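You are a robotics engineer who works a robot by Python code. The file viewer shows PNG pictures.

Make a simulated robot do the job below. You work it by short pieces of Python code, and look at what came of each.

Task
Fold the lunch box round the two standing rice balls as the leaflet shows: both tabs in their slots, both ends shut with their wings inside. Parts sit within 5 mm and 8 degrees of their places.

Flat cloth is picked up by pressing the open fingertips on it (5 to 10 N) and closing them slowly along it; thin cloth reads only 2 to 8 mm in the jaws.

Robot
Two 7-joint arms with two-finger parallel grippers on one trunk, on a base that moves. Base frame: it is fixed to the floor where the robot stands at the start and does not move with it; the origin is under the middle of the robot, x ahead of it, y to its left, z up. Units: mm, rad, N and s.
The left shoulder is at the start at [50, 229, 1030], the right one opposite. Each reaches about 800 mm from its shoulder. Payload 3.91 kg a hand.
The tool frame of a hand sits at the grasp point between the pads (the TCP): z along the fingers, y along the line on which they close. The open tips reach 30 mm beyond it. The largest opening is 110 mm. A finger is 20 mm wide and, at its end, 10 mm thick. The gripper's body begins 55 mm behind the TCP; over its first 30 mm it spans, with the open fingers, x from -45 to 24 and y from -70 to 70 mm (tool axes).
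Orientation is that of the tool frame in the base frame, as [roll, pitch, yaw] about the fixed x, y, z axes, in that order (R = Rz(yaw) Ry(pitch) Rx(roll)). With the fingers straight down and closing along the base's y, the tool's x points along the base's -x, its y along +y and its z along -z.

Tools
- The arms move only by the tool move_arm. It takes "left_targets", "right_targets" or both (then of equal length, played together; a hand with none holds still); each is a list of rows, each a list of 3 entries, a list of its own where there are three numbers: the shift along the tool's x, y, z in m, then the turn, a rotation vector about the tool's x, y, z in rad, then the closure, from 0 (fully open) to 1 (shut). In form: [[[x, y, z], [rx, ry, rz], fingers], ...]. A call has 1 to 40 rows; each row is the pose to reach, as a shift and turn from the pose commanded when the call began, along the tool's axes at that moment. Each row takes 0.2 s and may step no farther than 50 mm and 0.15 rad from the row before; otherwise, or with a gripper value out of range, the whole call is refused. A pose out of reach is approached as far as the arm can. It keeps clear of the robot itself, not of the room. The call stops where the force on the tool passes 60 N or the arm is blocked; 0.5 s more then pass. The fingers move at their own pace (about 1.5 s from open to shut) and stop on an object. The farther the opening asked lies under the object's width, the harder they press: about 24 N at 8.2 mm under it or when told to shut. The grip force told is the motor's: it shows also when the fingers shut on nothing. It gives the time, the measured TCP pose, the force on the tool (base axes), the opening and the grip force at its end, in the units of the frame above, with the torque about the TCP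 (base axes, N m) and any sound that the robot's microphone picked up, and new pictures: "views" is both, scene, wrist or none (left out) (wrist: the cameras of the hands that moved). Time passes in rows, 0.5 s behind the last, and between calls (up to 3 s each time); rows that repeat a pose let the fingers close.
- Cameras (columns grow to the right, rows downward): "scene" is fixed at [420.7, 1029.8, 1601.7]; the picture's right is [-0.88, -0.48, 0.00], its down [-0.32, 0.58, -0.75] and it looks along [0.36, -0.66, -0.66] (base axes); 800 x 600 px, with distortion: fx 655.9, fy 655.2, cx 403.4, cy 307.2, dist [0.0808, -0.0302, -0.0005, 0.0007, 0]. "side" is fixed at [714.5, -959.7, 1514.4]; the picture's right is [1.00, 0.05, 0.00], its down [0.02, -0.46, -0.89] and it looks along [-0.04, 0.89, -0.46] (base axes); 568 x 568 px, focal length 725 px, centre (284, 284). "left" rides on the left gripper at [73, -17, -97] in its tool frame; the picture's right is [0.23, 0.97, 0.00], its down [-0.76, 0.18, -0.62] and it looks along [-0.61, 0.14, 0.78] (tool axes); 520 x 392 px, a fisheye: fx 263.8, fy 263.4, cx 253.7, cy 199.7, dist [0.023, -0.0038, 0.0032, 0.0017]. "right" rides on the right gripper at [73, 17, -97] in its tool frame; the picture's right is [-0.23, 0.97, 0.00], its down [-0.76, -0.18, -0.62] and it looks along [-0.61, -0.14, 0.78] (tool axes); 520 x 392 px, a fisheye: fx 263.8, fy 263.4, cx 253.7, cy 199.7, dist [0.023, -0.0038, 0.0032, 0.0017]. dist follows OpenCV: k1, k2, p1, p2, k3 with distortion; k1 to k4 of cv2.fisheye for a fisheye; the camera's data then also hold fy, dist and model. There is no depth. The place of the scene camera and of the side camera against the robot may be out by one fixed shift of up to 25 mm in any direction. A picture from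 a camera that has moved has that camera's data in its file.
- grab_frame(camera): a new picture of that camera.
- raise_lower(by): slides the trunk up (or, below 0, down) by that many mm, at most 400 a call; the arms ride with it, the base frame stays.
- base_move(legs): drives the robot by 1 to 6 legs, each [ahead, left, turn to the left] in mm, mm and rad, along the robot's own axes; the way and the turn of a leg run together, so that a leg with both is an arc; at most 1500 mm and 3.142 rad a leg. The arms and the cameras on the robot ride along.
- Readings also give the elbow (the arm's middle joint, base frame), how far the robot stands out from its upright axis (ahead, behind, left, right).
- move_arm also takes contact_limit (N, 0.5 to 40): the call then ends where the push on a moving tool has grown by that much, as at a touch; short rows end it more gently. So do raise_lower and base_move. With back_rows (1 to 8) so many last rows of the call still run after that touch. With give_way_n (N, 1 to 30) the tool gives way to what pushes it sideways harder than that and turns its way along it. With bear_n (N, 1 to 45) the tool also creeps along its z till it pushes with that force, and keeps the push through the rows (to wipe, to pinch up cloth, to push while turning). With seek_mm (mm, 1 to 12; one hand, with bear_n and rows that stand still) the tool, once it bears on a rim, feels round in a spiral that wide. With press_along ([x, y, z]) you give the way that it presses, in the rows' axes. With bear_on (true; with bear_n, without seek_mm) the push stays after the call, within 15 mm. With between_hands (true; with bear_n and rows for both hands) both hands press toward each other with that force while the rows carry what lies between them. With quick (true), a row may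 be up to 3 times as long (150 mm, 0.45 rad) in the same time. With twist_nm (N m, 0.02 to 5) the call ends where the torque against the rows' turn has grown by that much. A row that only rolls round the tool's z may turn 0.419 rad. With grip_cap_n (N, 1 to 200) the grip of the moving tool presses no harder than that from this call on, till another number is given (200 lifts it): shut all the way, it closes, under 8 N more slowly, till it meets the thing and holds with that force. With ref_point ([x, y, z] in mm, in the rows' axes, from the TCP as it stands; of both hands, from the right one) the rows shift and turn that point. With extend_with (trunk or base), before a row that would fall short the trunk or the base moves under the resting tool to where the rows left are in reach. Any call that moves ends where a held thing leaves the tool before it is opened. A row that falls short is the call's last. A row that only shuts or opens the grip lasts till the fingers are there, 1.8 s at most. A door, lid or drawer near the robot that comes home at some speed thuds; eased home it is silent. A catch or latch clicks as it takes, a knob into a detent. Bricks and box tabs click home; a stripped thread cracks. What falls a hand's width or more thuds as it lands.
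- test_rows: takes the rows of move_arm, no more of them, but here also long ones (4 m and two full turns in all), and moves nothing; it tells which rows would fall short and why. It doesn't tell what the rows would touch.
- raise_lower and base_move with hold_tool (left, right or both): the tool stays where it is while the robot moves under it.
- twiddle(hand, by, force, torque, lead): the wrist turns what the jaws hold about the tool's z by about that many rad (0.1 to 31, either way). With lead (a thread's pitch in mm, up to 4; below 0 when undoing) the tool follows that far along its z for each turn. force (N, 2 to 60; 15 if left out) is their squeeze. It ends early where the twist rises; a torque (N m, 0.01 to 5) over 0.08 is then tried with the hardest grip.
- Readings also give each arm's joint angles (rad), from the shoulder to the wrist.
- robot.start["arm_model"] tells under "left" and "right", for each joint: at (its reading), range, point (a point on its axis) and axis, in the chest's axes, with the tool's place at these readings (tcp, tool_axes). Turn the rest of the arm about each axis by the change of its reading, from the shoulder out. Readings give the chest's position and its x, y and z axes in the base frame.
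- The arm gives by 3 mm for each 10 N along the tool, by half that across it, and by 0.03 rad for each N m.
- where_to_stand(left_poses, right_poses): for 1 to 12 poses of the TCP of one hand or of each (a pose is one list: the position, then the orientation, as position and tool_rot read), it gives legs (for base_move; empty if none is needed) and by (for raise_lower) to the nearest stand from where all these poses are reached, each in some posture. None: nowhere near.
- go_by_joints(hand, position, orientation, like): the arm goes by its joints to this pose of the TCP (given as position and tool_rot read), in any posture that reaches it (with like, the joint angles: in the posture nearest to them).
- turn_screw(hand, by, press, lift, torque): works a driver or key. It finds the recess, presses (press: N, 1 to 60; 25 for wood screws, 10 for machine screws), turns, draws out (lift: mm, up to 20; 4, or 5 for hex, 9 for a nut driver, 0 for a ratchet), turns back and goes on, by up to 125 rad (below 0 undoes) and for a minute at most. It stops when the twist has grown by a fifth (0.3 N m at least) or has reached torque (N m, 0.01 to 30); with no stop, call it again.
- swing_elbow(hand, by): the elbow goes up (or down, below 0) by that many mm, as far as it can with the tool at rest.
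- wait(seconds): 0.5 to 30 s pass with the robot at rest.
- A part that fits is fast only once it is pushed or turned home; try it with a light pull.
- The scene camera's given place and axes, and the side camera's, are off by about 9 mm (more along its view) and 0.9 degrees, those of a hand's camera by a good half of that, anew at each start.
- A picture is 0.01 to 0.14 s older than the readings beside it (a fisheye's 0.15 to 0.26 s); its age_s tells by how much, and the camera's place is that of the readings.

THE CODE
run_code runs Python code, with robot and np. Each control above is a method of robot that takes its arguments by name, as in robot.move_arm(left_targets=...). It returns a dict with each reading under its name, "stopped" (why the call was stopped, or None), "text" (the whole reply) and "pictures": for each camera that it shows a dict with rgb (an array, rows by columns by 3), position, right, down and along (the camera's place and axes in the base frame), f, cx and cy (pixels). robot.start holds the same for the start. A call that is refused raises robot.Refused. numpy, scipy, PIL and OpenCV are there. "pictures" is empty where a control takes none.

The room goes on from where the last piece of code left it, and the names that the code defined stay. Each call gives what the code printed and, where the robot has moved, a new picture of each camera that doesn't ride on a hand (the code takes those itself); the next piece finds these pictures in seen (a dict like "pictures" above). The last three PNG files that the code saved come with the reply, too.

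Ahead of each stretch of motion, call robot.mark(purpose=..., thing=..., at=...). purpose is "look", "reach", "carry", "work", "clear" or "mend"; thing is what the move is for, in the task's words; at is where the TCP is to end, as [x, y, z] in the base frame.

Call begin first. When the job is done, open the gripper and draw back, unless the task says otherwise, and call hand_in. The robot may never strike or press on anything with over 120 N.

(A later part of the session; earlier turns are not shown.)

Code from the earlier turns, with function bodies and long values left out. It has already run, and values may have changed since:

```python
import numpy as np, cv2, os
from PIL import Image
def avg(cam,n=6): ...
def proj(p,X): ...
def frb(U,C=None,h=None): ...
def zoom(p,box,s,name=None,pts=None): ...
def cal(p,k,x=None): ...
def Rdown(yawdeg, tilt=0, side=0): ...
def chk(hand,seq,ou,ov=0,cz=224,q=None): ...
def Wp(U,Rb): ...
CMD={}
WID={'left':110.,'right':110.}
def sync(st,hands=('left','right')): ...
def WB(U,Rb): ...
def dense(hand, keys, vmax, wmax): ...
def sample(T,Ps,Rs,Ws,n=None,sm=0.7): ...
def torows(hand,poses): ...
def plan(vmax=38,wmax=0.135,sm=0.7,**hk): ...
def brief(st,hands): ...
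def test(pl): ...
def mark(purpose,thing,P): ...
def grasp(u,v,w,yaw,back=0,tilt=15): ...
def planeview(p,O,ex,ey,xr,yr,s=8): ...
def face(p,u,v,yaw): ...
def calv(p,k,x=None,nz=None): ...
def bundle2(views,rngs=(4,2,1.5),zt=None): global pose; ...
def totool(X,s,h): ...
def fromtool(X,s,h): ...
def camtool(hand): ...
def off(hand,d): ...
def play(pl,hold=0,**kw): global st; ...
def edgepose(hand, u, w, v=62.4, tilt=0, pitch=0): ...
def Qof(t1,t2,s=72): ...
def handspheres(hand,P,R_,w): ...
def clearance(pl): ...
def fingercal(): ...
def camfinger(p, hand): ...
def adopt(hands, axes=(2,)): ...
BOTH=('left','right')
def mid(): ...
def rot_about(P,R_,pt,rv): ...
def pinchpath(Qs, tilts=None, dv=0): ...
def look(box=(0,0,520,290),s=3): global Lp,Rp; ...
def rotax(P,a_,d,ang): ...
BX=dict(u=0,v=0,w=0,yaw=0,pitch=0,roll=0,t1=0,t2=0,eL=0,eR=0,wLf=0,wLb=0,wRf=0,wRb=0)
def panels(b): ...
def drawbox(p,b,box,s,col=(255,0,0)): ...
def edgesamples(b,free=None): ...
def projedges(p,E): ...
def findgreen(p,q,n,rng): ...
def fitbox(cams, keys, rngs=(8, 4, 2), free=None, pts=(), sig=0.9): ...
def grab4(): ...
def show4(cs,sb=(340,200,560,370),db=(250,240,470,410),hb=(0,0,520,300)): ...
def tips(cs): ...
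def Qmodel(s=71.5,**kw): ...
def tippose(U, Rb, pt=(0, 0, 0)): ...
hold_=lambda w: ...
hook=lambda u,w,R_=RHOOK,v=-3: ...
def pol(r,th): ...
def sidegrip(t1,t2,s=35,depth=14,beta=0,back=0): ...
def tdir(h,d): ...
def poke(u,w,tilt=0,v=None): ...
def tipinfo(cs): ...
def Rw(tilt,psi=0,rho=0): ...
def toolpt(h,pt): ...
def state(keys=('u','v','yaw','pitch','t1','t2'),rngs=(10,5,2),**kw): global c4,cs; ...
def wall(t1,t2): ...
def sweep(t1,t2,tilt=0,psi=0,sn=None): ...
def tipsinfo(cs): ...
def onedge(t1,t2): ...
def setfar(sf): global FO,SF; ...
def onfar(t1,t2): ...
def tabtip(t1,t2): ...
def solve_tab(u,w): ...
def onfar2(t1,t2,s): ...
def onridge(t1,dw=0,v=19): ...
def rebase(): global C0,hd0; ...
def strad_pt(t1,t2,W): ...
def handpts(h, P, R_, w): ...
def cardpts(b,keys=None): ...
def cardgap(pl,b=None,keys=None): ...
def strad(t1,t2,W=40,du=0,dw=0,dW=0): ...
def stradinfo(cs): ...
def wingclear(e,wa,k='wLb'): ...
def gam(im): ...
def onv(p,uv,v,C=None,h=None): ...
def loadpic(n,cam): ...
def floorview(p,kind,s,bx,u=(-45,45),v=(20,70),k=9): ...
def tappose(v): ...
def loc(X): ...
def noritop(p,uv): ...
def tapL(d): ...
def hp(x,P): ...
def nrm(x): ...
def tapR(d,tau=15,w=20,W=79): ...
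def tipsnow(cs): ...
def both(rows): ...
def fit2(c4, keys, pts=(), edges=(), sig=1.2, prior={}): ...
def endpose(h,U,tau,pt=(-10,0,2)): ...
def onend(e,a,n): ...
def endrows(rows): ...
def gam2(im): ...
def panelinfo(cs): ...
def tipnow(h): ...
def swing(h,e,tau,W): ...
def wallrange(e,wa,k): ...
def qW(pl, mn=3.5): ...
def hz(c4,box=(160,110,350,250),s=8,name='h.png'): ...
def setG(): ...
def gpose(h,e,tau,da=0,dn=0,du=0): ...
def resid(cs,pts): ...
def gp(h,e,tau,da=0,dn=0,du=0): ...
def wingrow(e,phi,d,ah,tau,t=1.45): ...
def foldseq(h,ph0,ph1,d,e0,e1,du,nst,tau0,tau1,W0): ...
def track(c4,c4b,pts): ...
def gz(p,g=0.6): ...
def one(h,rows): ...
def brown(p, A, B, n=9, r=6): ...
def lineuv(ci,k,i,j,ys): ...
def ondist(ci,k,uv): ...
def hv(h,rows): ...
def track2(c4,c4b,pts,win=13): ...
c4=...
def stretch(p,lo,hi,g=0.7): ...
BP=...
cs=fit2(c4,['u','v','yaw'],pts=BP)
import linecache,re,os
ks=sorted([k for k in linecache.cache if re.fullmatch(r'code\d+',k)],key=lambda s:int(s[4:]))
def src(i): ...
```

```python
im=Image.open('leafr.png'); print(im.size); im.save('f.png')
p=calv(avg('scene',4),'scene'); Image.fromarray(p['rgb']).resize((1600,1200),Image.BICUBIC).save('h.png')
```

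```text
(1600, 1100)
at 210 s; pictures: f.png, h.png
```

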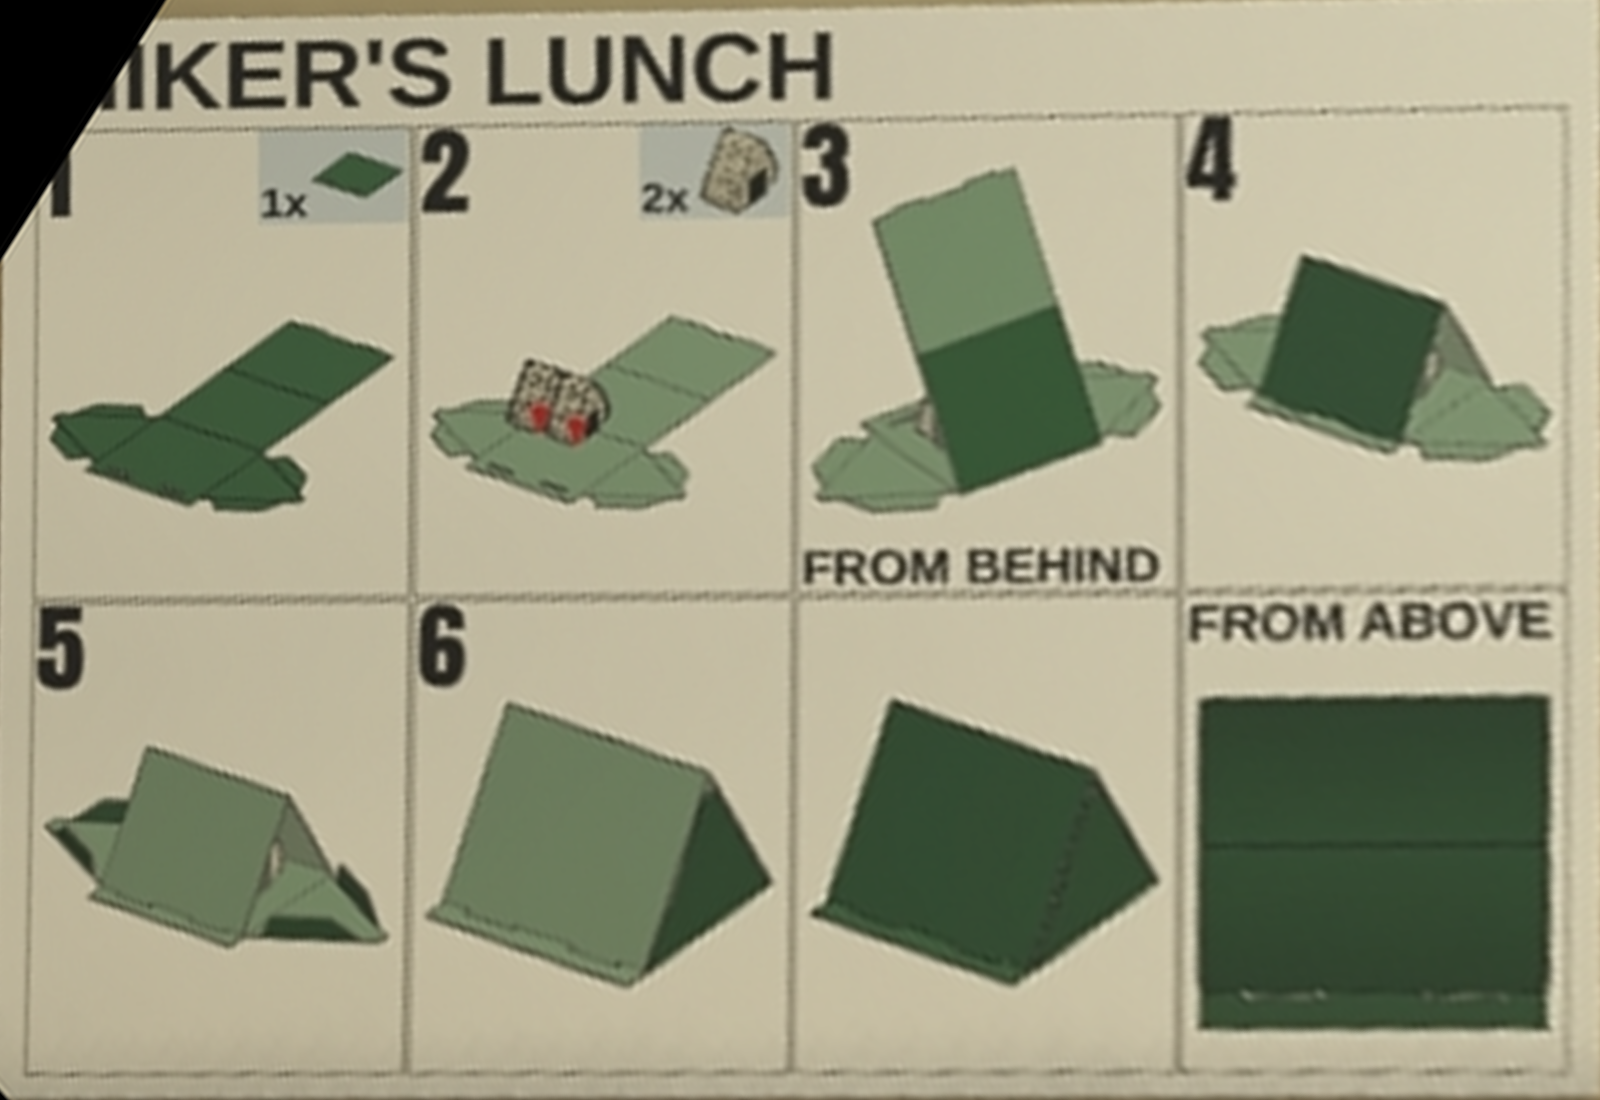

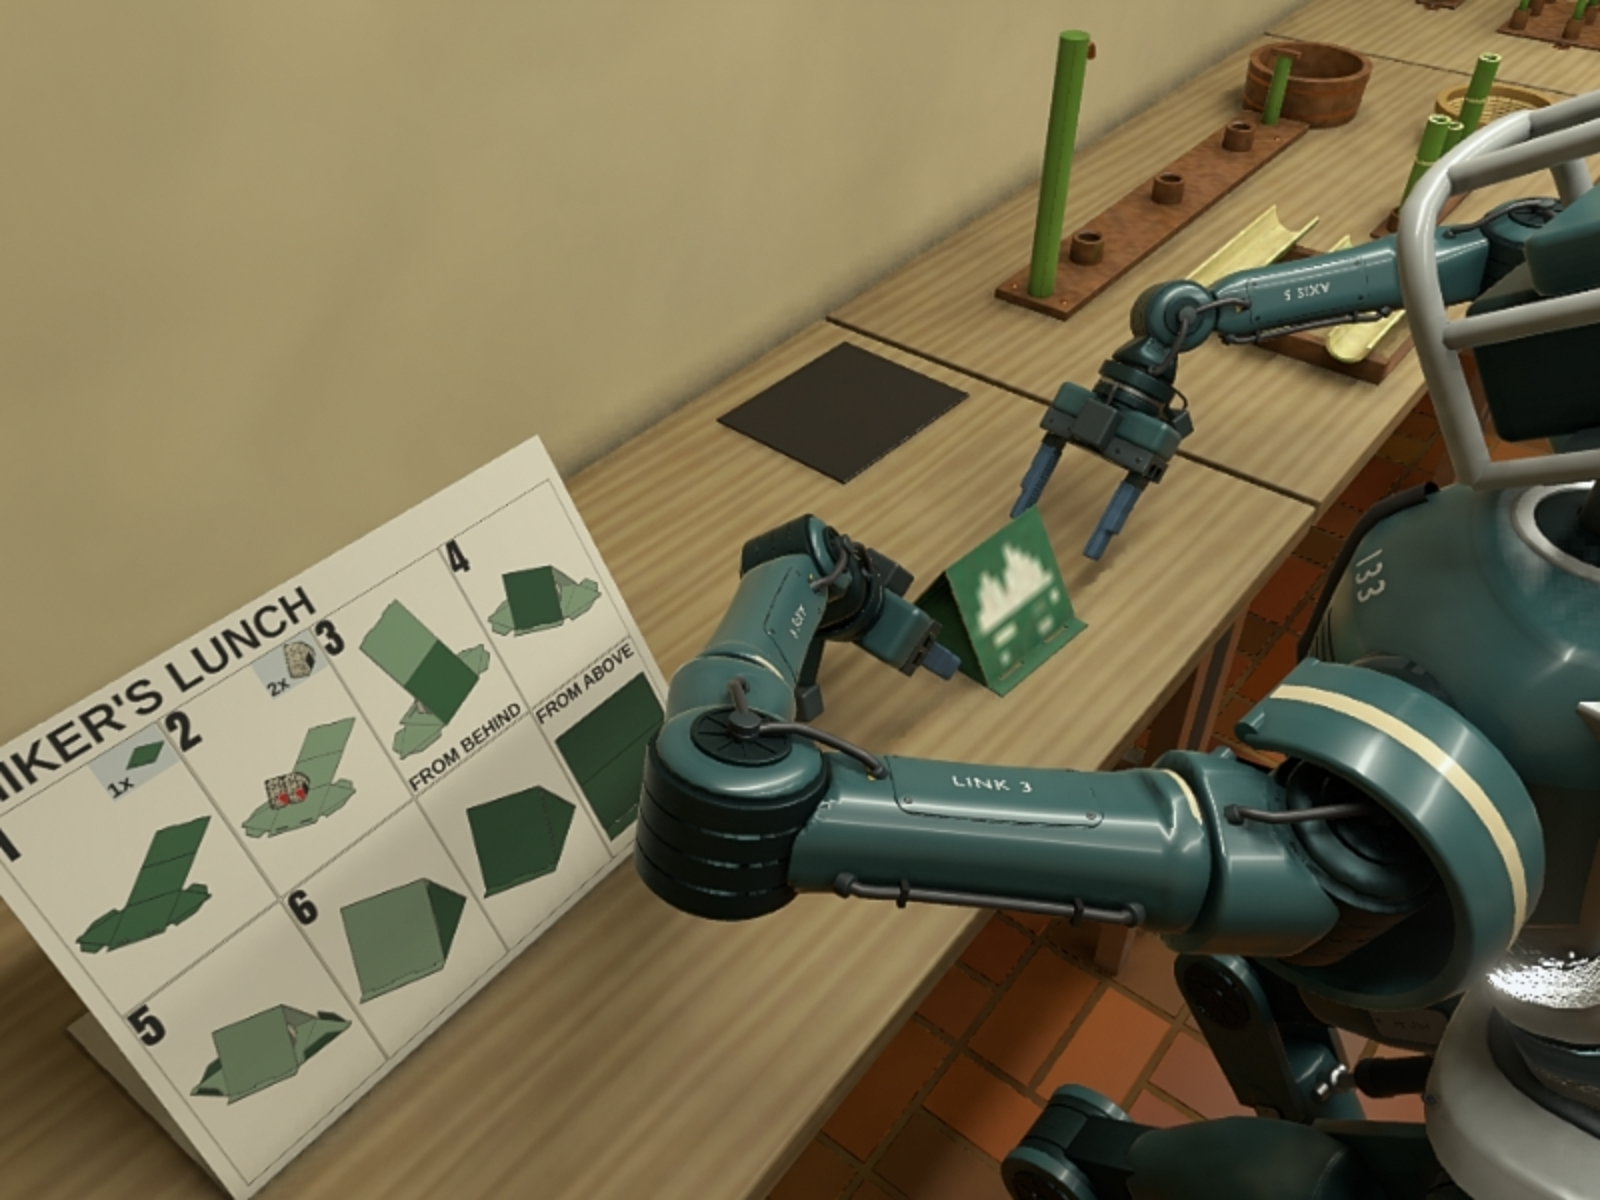

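```python
import inspect
c4=grab4()
show4(c4)
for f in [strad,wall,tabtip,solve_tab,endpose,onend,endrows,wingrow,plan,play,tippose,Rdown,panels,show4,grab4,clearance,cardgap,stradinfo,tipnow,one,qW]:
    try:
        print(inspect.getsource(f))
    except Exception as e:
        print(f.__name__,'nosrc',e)
print(BX)
print(CMD,WID)
```

```text
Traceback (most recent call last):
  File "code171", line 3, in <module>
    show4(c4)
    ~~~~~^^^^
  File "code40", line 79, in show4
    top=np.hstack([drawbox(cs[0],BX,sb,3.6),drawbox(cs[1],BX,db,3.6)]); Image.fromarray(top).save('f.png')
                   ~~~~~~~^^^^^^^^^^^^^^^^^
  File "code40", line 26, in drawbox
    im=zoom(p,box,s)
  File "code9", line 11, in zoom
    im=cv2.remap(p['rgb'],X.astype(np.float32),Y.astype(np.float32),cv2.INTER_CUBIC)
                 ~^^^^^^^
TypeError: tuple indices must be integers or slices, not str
at 210 s; pictures: none, as the robot has not moved
```

```python
import linecache
print(type(c4),[type(x) for x in c4])
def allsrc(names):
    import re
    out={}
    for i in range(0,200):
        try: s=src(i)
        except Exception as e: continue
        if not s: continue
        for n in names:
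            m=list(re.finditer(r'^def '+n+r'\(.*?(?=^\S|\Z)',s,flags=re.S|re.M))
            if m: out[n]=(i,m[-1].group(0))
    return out
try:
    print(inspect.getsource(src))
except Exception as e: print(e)
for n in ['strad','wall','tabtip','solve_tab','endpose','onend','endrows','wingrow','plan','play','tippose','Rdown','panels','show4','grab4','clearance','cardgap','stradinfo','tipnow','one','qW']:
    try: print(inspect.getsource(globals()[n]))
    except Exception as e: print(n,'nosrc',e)
print(BX); print(CMD,WID)
```

```text
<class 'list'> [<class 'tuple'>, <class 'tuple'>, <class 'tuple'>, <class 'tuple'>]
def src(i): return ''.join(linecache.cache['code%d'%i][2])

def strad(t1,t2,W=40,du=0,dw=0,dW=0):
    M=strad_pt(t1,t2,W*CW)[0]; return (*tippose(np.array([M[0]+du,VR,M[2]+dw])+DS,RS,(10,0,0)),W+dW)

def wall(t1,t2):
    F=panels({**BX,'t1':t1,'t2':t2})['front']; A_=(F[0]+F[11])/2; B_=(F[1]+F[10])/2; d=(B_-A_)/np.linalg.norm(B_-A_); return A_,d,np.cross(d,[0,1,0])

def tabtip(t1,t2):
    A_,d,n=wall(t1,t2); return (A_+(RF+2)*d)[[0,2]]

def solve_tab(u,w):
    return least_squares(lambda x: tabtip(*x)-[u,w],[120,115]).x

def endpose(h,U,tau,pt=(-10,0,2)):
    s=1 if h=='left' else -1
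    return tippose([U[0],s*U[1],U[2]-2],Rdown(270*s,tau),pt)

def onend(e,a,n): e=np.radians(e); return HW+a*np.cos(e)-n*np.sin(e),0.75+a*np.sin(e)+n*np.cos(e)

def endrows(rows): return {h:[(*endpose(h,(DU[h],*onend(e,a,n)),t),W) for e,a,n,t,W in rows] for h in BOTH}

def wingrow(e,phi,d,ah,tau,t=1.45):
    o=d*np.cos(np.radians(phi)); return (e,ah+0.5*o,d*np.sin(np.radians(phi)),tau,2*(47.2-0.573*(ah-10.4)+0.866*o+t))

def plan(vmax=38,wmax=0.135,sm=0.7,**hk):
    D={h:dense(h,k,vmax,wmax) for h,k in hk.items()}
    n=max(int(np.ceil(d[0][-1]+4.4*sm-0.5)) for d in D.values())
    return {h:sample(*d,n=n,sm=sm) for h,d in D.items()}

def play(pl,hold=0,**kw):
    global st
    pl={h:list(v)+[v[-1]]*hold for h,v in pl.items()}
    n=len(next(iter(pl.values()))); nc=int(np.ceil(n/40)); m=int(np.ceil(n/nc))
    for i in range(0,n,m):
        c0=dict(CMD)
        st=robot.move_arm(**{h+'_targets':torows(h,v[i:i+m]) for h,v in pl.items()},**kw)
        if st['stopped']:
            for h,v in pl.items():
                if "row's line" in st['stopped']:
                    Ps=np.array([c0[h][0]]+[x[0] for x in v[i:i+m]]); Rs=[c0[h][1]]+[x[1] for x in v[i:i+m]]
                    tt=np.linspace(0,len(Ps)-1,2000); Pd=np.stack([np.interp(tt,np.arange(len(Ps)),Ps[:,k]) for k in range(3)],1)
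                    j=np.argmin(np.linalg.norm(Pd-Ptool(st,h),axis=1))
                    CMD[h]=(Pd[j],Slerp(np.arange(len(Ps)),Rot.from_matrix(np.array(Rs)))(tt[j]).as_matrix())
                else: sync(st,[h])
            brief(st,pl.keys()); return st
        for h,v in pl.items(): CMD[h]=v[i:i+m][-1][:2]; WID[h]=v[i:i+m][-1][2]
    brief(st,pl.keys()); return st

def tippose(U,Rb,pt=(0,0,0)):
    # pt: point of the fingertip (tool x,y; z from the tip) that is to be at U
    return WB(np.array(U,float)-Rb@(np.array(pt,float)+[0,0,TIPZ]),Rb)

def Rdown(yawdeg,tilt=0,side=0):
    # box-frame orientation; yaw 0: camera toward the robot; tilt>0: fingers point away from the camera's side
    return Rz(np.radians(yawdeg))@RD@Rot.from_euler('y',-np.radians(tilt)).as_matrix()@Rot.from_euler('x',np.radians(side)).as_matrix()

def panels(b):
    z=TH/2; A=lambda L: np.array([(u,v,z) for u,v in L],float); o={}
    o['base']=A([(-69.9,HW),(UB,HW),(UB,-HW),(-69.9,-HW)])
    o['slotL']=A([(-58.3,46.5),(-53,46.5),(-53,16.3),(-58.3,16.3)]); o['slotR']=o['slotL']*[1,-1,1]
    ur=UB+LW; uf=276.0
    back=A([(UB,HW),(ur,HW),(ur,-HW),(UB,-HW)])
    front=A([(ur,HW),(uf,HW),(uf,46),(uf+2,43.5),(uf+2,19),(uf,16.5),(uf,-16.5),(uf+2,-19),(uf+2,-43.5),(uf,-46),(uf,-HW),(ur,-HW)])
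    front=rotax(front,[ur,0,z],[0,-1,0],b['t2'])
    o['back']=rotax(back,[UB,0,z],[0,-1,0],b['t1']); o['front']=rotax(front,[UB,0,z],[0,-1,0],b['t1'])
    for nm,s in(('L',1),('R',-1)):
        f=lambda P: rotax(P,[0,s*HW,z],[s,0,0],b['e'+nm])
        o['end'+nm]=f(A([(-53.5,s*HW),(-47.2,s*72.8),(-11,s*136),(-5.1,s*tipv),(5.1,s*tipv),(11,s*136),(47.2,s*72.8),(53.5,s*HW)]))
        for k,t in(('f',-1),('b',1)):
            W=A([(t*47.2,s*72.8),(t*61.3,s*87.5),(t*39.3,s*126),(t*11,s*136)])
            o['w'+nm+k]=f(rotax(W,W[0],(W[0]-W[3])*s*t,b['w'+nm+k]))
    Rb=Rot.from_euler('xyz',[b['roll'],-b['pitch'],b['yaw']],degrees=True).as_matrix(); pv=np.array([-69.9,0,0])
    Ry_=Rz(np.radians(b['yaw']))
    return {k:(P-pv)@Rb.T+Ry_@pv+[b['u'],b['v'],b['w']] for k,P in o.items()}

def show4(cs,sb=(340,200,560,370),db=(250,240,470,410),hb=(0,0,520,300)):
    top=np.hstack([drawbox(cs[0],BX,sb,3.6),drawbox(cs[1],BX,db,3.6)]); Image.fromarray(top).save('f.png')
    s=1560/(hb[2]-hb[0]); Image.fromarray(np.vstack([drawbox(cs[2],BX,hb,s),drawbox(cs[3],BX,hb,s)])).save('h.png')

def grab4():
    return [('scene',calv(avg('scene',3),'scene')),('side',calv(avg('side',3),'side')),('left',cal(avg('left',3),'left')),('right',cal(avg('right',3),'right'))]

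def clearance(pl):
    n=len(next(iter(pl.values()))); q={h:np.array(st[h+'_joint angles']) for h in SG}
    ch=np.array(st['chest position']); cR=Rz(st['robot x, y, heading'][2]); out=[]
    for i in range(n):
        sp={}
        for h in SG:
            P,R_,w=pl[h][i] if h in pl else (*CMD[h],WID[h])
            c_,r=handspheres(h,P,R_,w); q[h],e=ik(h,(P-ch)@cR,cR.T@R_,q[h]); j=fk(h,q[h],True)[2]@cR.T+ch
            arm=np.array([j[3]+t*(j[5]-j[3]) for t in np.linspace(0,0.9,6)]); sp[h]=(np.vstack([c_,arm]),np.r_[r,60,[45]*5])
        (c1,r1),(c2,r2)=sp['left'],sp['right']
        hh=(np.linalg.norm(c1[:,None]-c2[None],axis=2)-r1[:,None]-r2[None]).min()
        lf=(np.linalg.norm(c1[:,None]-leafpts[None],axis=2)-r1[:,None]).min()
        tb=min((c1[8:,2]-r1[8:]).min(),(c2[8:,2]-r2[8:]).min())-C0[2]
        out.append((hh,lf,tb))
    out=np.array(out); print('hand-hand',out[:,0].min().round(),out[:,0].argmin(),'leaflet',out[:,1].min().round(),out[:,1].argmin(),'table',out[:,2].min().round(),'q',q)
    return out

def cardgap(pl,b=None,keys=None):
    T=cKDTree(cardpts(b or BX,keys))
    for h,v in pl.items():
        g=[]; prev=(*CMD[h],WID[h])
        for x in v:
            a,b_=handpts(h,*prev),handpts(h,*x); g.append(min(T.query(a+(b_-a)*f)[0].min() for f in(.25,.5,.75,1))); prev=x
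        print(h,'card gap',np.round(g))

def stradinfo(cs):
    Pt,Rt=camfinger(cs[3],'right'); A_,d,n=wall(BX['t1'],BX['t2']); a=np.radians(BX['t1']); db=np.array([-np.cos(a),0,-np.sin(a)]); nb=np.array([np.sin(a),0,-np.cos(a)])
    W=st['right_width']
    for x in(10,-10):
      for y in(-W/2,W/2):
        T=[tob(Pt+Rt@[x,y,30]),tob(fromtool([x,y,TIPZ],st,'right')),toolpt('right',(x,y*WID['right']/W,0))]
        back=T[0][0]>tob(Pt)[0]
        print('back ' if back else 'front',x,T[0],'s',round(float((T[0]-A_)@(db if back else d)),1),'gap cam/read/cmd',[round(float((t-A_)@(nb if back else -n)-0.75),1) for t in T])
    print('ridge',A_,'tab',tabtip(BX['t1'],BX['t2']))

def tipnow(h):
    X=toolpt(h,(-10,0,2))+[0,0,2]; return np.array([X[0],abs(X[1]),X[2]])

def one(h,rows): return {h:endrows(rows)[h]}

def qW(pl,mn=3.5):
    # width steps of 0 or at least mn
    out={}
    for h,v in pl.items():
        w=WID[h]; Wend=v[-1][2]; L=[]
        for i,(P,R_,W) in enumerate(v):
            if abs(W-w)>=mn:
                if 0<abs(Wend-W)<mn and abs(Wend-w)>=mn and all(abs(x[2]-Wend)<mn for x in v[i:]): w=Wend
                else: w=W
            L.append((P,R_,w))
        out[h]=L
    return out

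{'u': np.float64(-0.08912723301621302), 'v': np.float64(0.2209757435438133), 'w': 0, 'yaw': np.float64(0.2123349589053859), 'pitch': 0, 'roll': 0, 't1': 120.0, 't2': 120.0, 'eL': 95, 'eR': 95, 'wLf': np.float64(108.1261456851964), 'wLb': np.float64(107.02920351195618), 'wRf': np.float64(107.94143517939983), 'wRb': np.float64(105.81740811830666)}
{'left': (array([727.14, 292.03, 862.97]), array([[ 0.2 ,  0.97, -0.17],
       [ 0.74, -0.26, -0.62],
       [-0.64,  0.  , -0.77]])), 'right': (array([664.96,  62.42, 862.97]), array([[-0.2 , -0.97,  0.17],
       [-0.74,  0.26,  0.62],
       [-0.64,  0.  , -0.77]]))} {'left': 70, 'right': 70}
at 210 s; pictures: none, as the robot has not moved
```

```python
BX.update(eL=109.6,eR=90,wLf=79,wLb=79,wRf=89,wRb=89)
cs=[c[1] for c in c4]
show4(cs)
Image.fromarray(np.hstack([cv2.resize(cs[0]['rgb'],(1000,750)),cv2.resize(cs[1]['rgb'],(750,750))]).astype(np.uint8)).save('a.png')
print(robot.start.keys())
print(robot.start['text'][:3000])
```

```text
dict_keys(['stopped', 'text', 'time_s', 'left_position', 'left_tool_rot', 'left_ft_force', 'left_torque', 'left_width', 'left_grip_force', 'left_joint angles', 'left_elbow', 'right_position', 'right_tool_rot', 'right_ft_force', 'right_torque', 'right_width', 'right_grip_force', 'right_joint angles', 'right_elbow', 'trunk travel left (down, up)', 'robot x, y, heading', 'stands out', 'chest position', 'chest axes', 'pictures', 'arm_model'])
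time_s: 0.0
left_position: [405.8, 216.2, 1073.4]
left_tool_rot: [-3.141, 0.001, 3.141]
left_ft_force: [0.4, -0.3, 0.6]
left_torque: [-0.02, 0.0, 0.0]
left_width: 109.7
left_grip_force: 0.1
left_joint angles: [1.995, 0.81, -1.363, 1.737, -1.162, 2.011, -2.089]
left_elbow: [255.3, 440.7, 1127.8]
right_position: [379.6, -169.9, 1096.5]
right_tool_rot: [3.141, 0.0, -3.141]
right_ft_force: [0.4, -0.4, -0.1]
right_torque: [-0.01, 0.0, 0.01]
right_width: 110.0
right_grip_force: 0.1
right_joint angles: [2.054, 0.7, -1.339, 1.747, -1.066, 2.011, -1.934]
right_elbow: [269.7, -414.0, 1149.8]
trunk travel left (down, up): [-250.0, 253.0]
robot x, y, heading: [-4.5, -2.9, 0.002]
stands out: [451.0, 295.0, 507.0, 481.0]
chest position: [-0.2, -0.9, 1031.4]
chest axes: [[1.0, 0.0, 0.0], [0.0, 1.0, 0.0], [0.0, 0.0, 1.0]]
at 210 s; pictures: f.png, h.png, a.png
```

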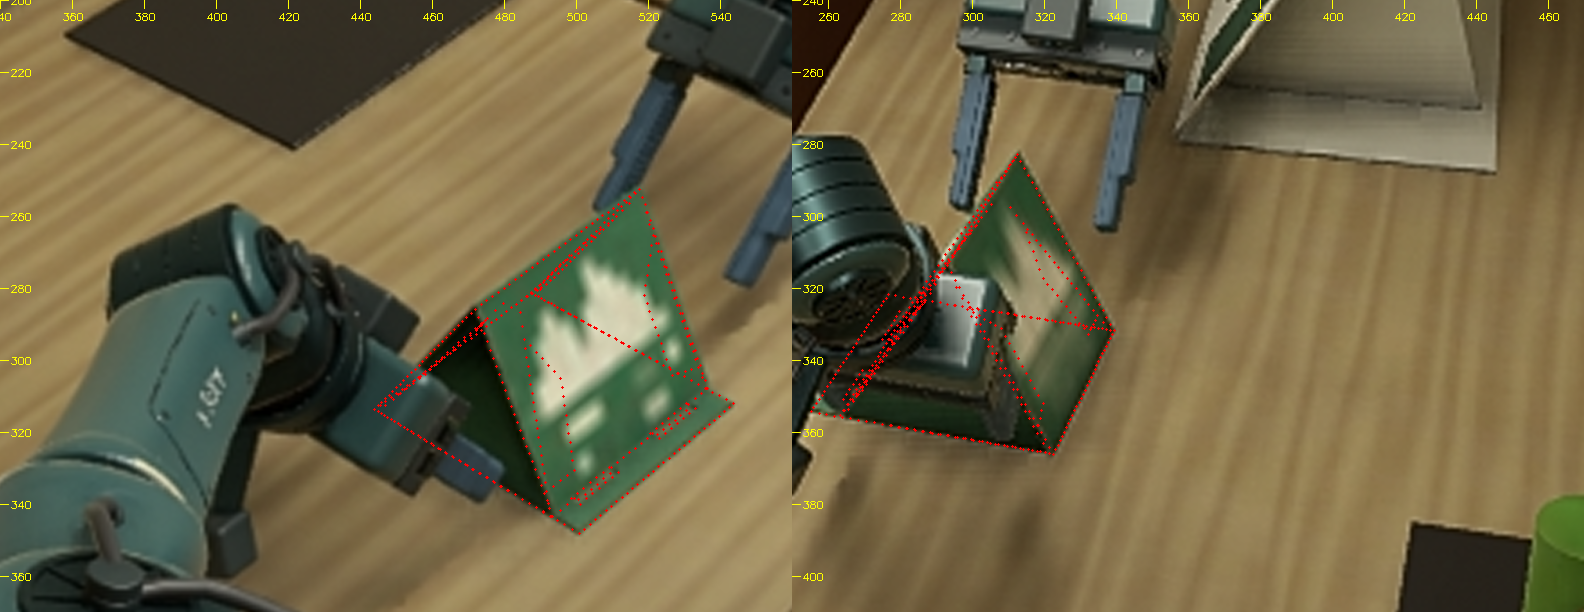

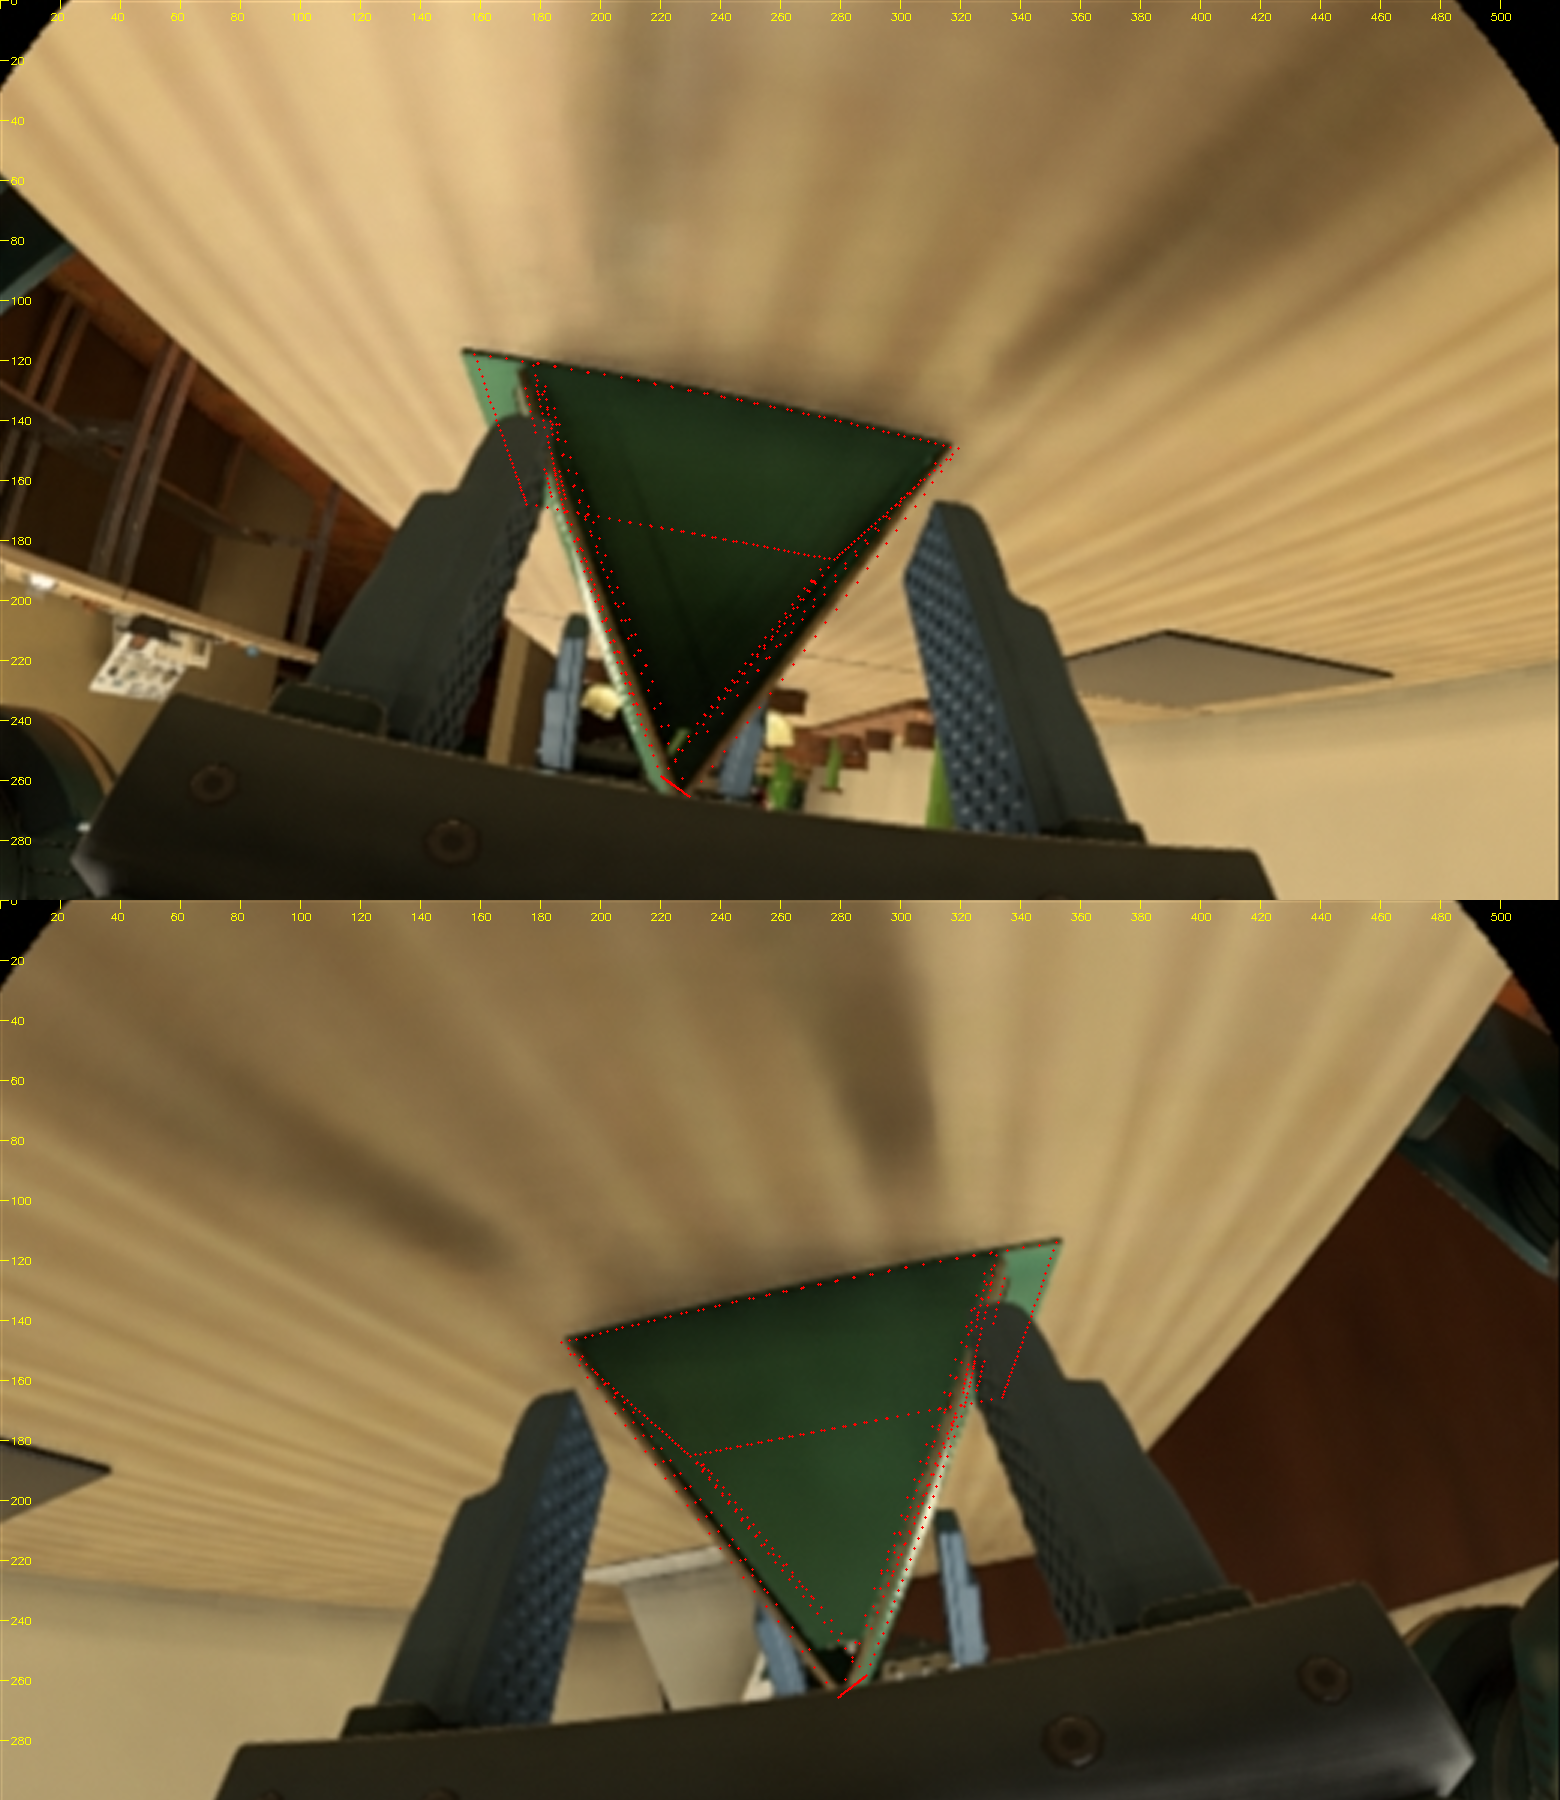

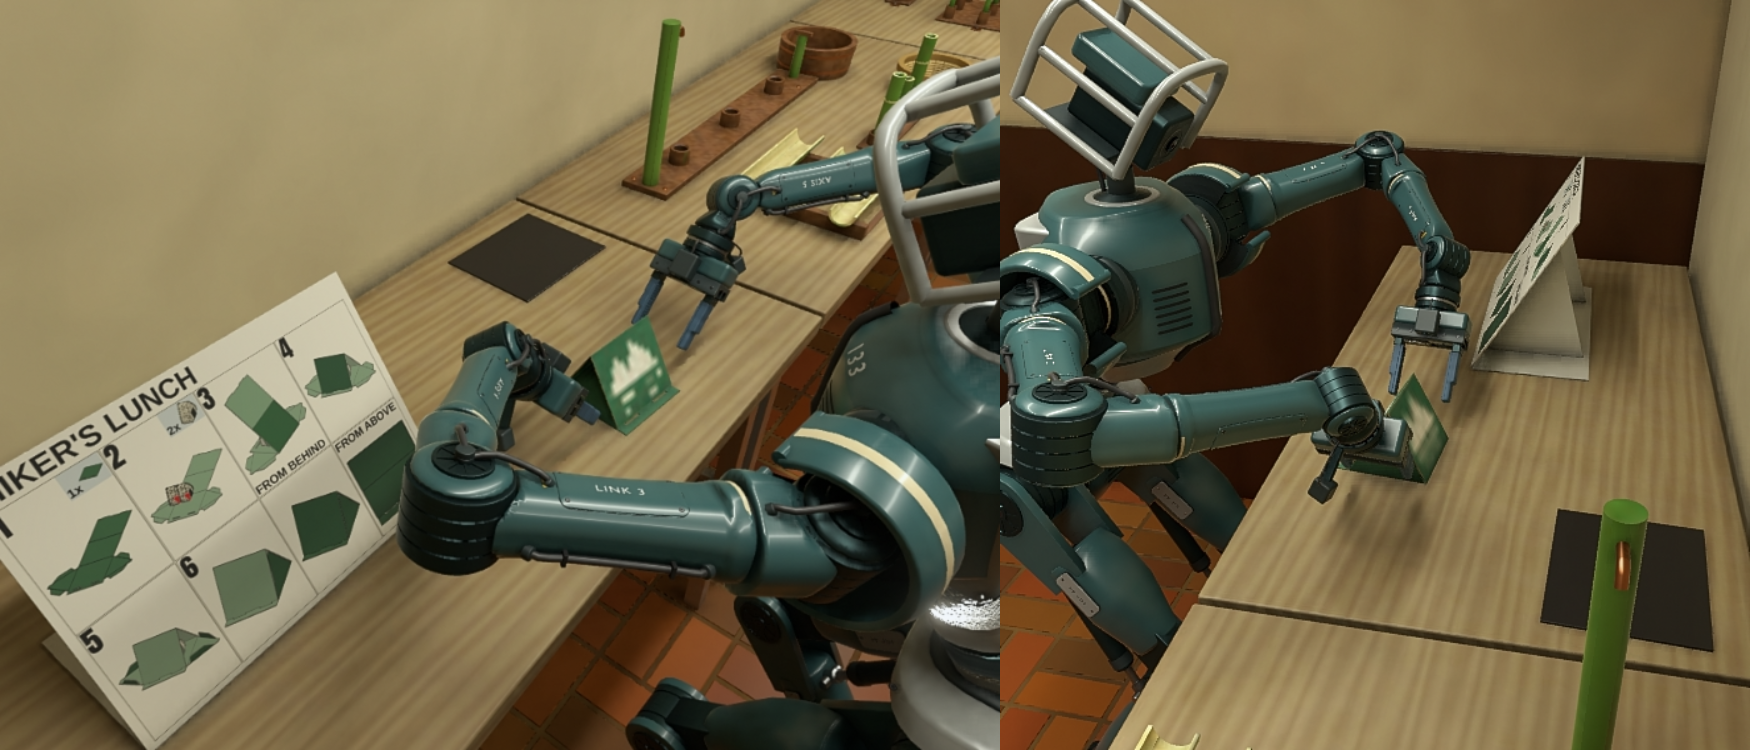

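```python
A0={h:cal(avg(h,16),h) for h in BOTH}
r=robot.wait(seconds=15)
A1={h:cal(avg(h,16),h) for h in BOTH}
print(r['text'][:1500])
Image.fromarray(np.hstack([zoom(stretch(A0['left'],0,55),(200,215,260,275),13),zoom(stretch(A1['left'],0,55),(200,215,260,275),13)])).save('h.png')
Image.fromarray(np.hstack([zoom(stretch(A0['right'],0,75),(250,215,310,275),13),zoom(stretch(A1['right'],0,75),(250,215,310,275),13)])).save('f.png')
Image.fromarray(zoom(stretch(A1['left'],0,55),(150,105,330,275),8)).save('a.png')
```

```text
time_s: 224.7
left_position: [725.1, 292.3, 862.8]
left_tool_rot: [3.135, 0.699, 1.3]
left_ft_force: [0.4, 0.7, 0.4]
left_mean force: [-0.03, 0.05, 0.02]
left_torque: [0.0, 0.0, -0.03]
left_width: 70.3
left_grip_force: 0.1
left_joint angles: [1.894, 0.88, -2.063, 1.911, -0.904, 0.749, 2.243]
left_elbow: [643.4, 676.8, 1092.2]
right_position: [665.5, 63.6, 862.6]
right_tool_rot: [3.14, 0.7, -1.838]
right_ft_force: [0.3, -0.1, 0.0]
right_mean force: [-0.02, 0.06, 0.04]
right_torque: [0.01, 0.0, 0.01]
right_width: 70.6
right_grip_force: 0.2
right_joint angles: [1.672, 0.953, -1.784, 1.864, -1.018, 0.923, 2.241]
right_elbow: [379.4, -211.0, 1050.7]
trunk travel left (down, up): [-254.0, 249.0]
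robot x, y, heading: [273.8, 309.4, -0.286]
stands out: [500.0, 295.0, 528.0, 537.0]
chest position: [275.7, 308.0, 1034.3]
chest axes: [[0.9605, -0.2782, 0.0], [0.2782, 0.9605, 0.0], [0.0, 0.0, 1.0]]
at 225 s; pictures: scene, side, h.png, f.png, a.png
```

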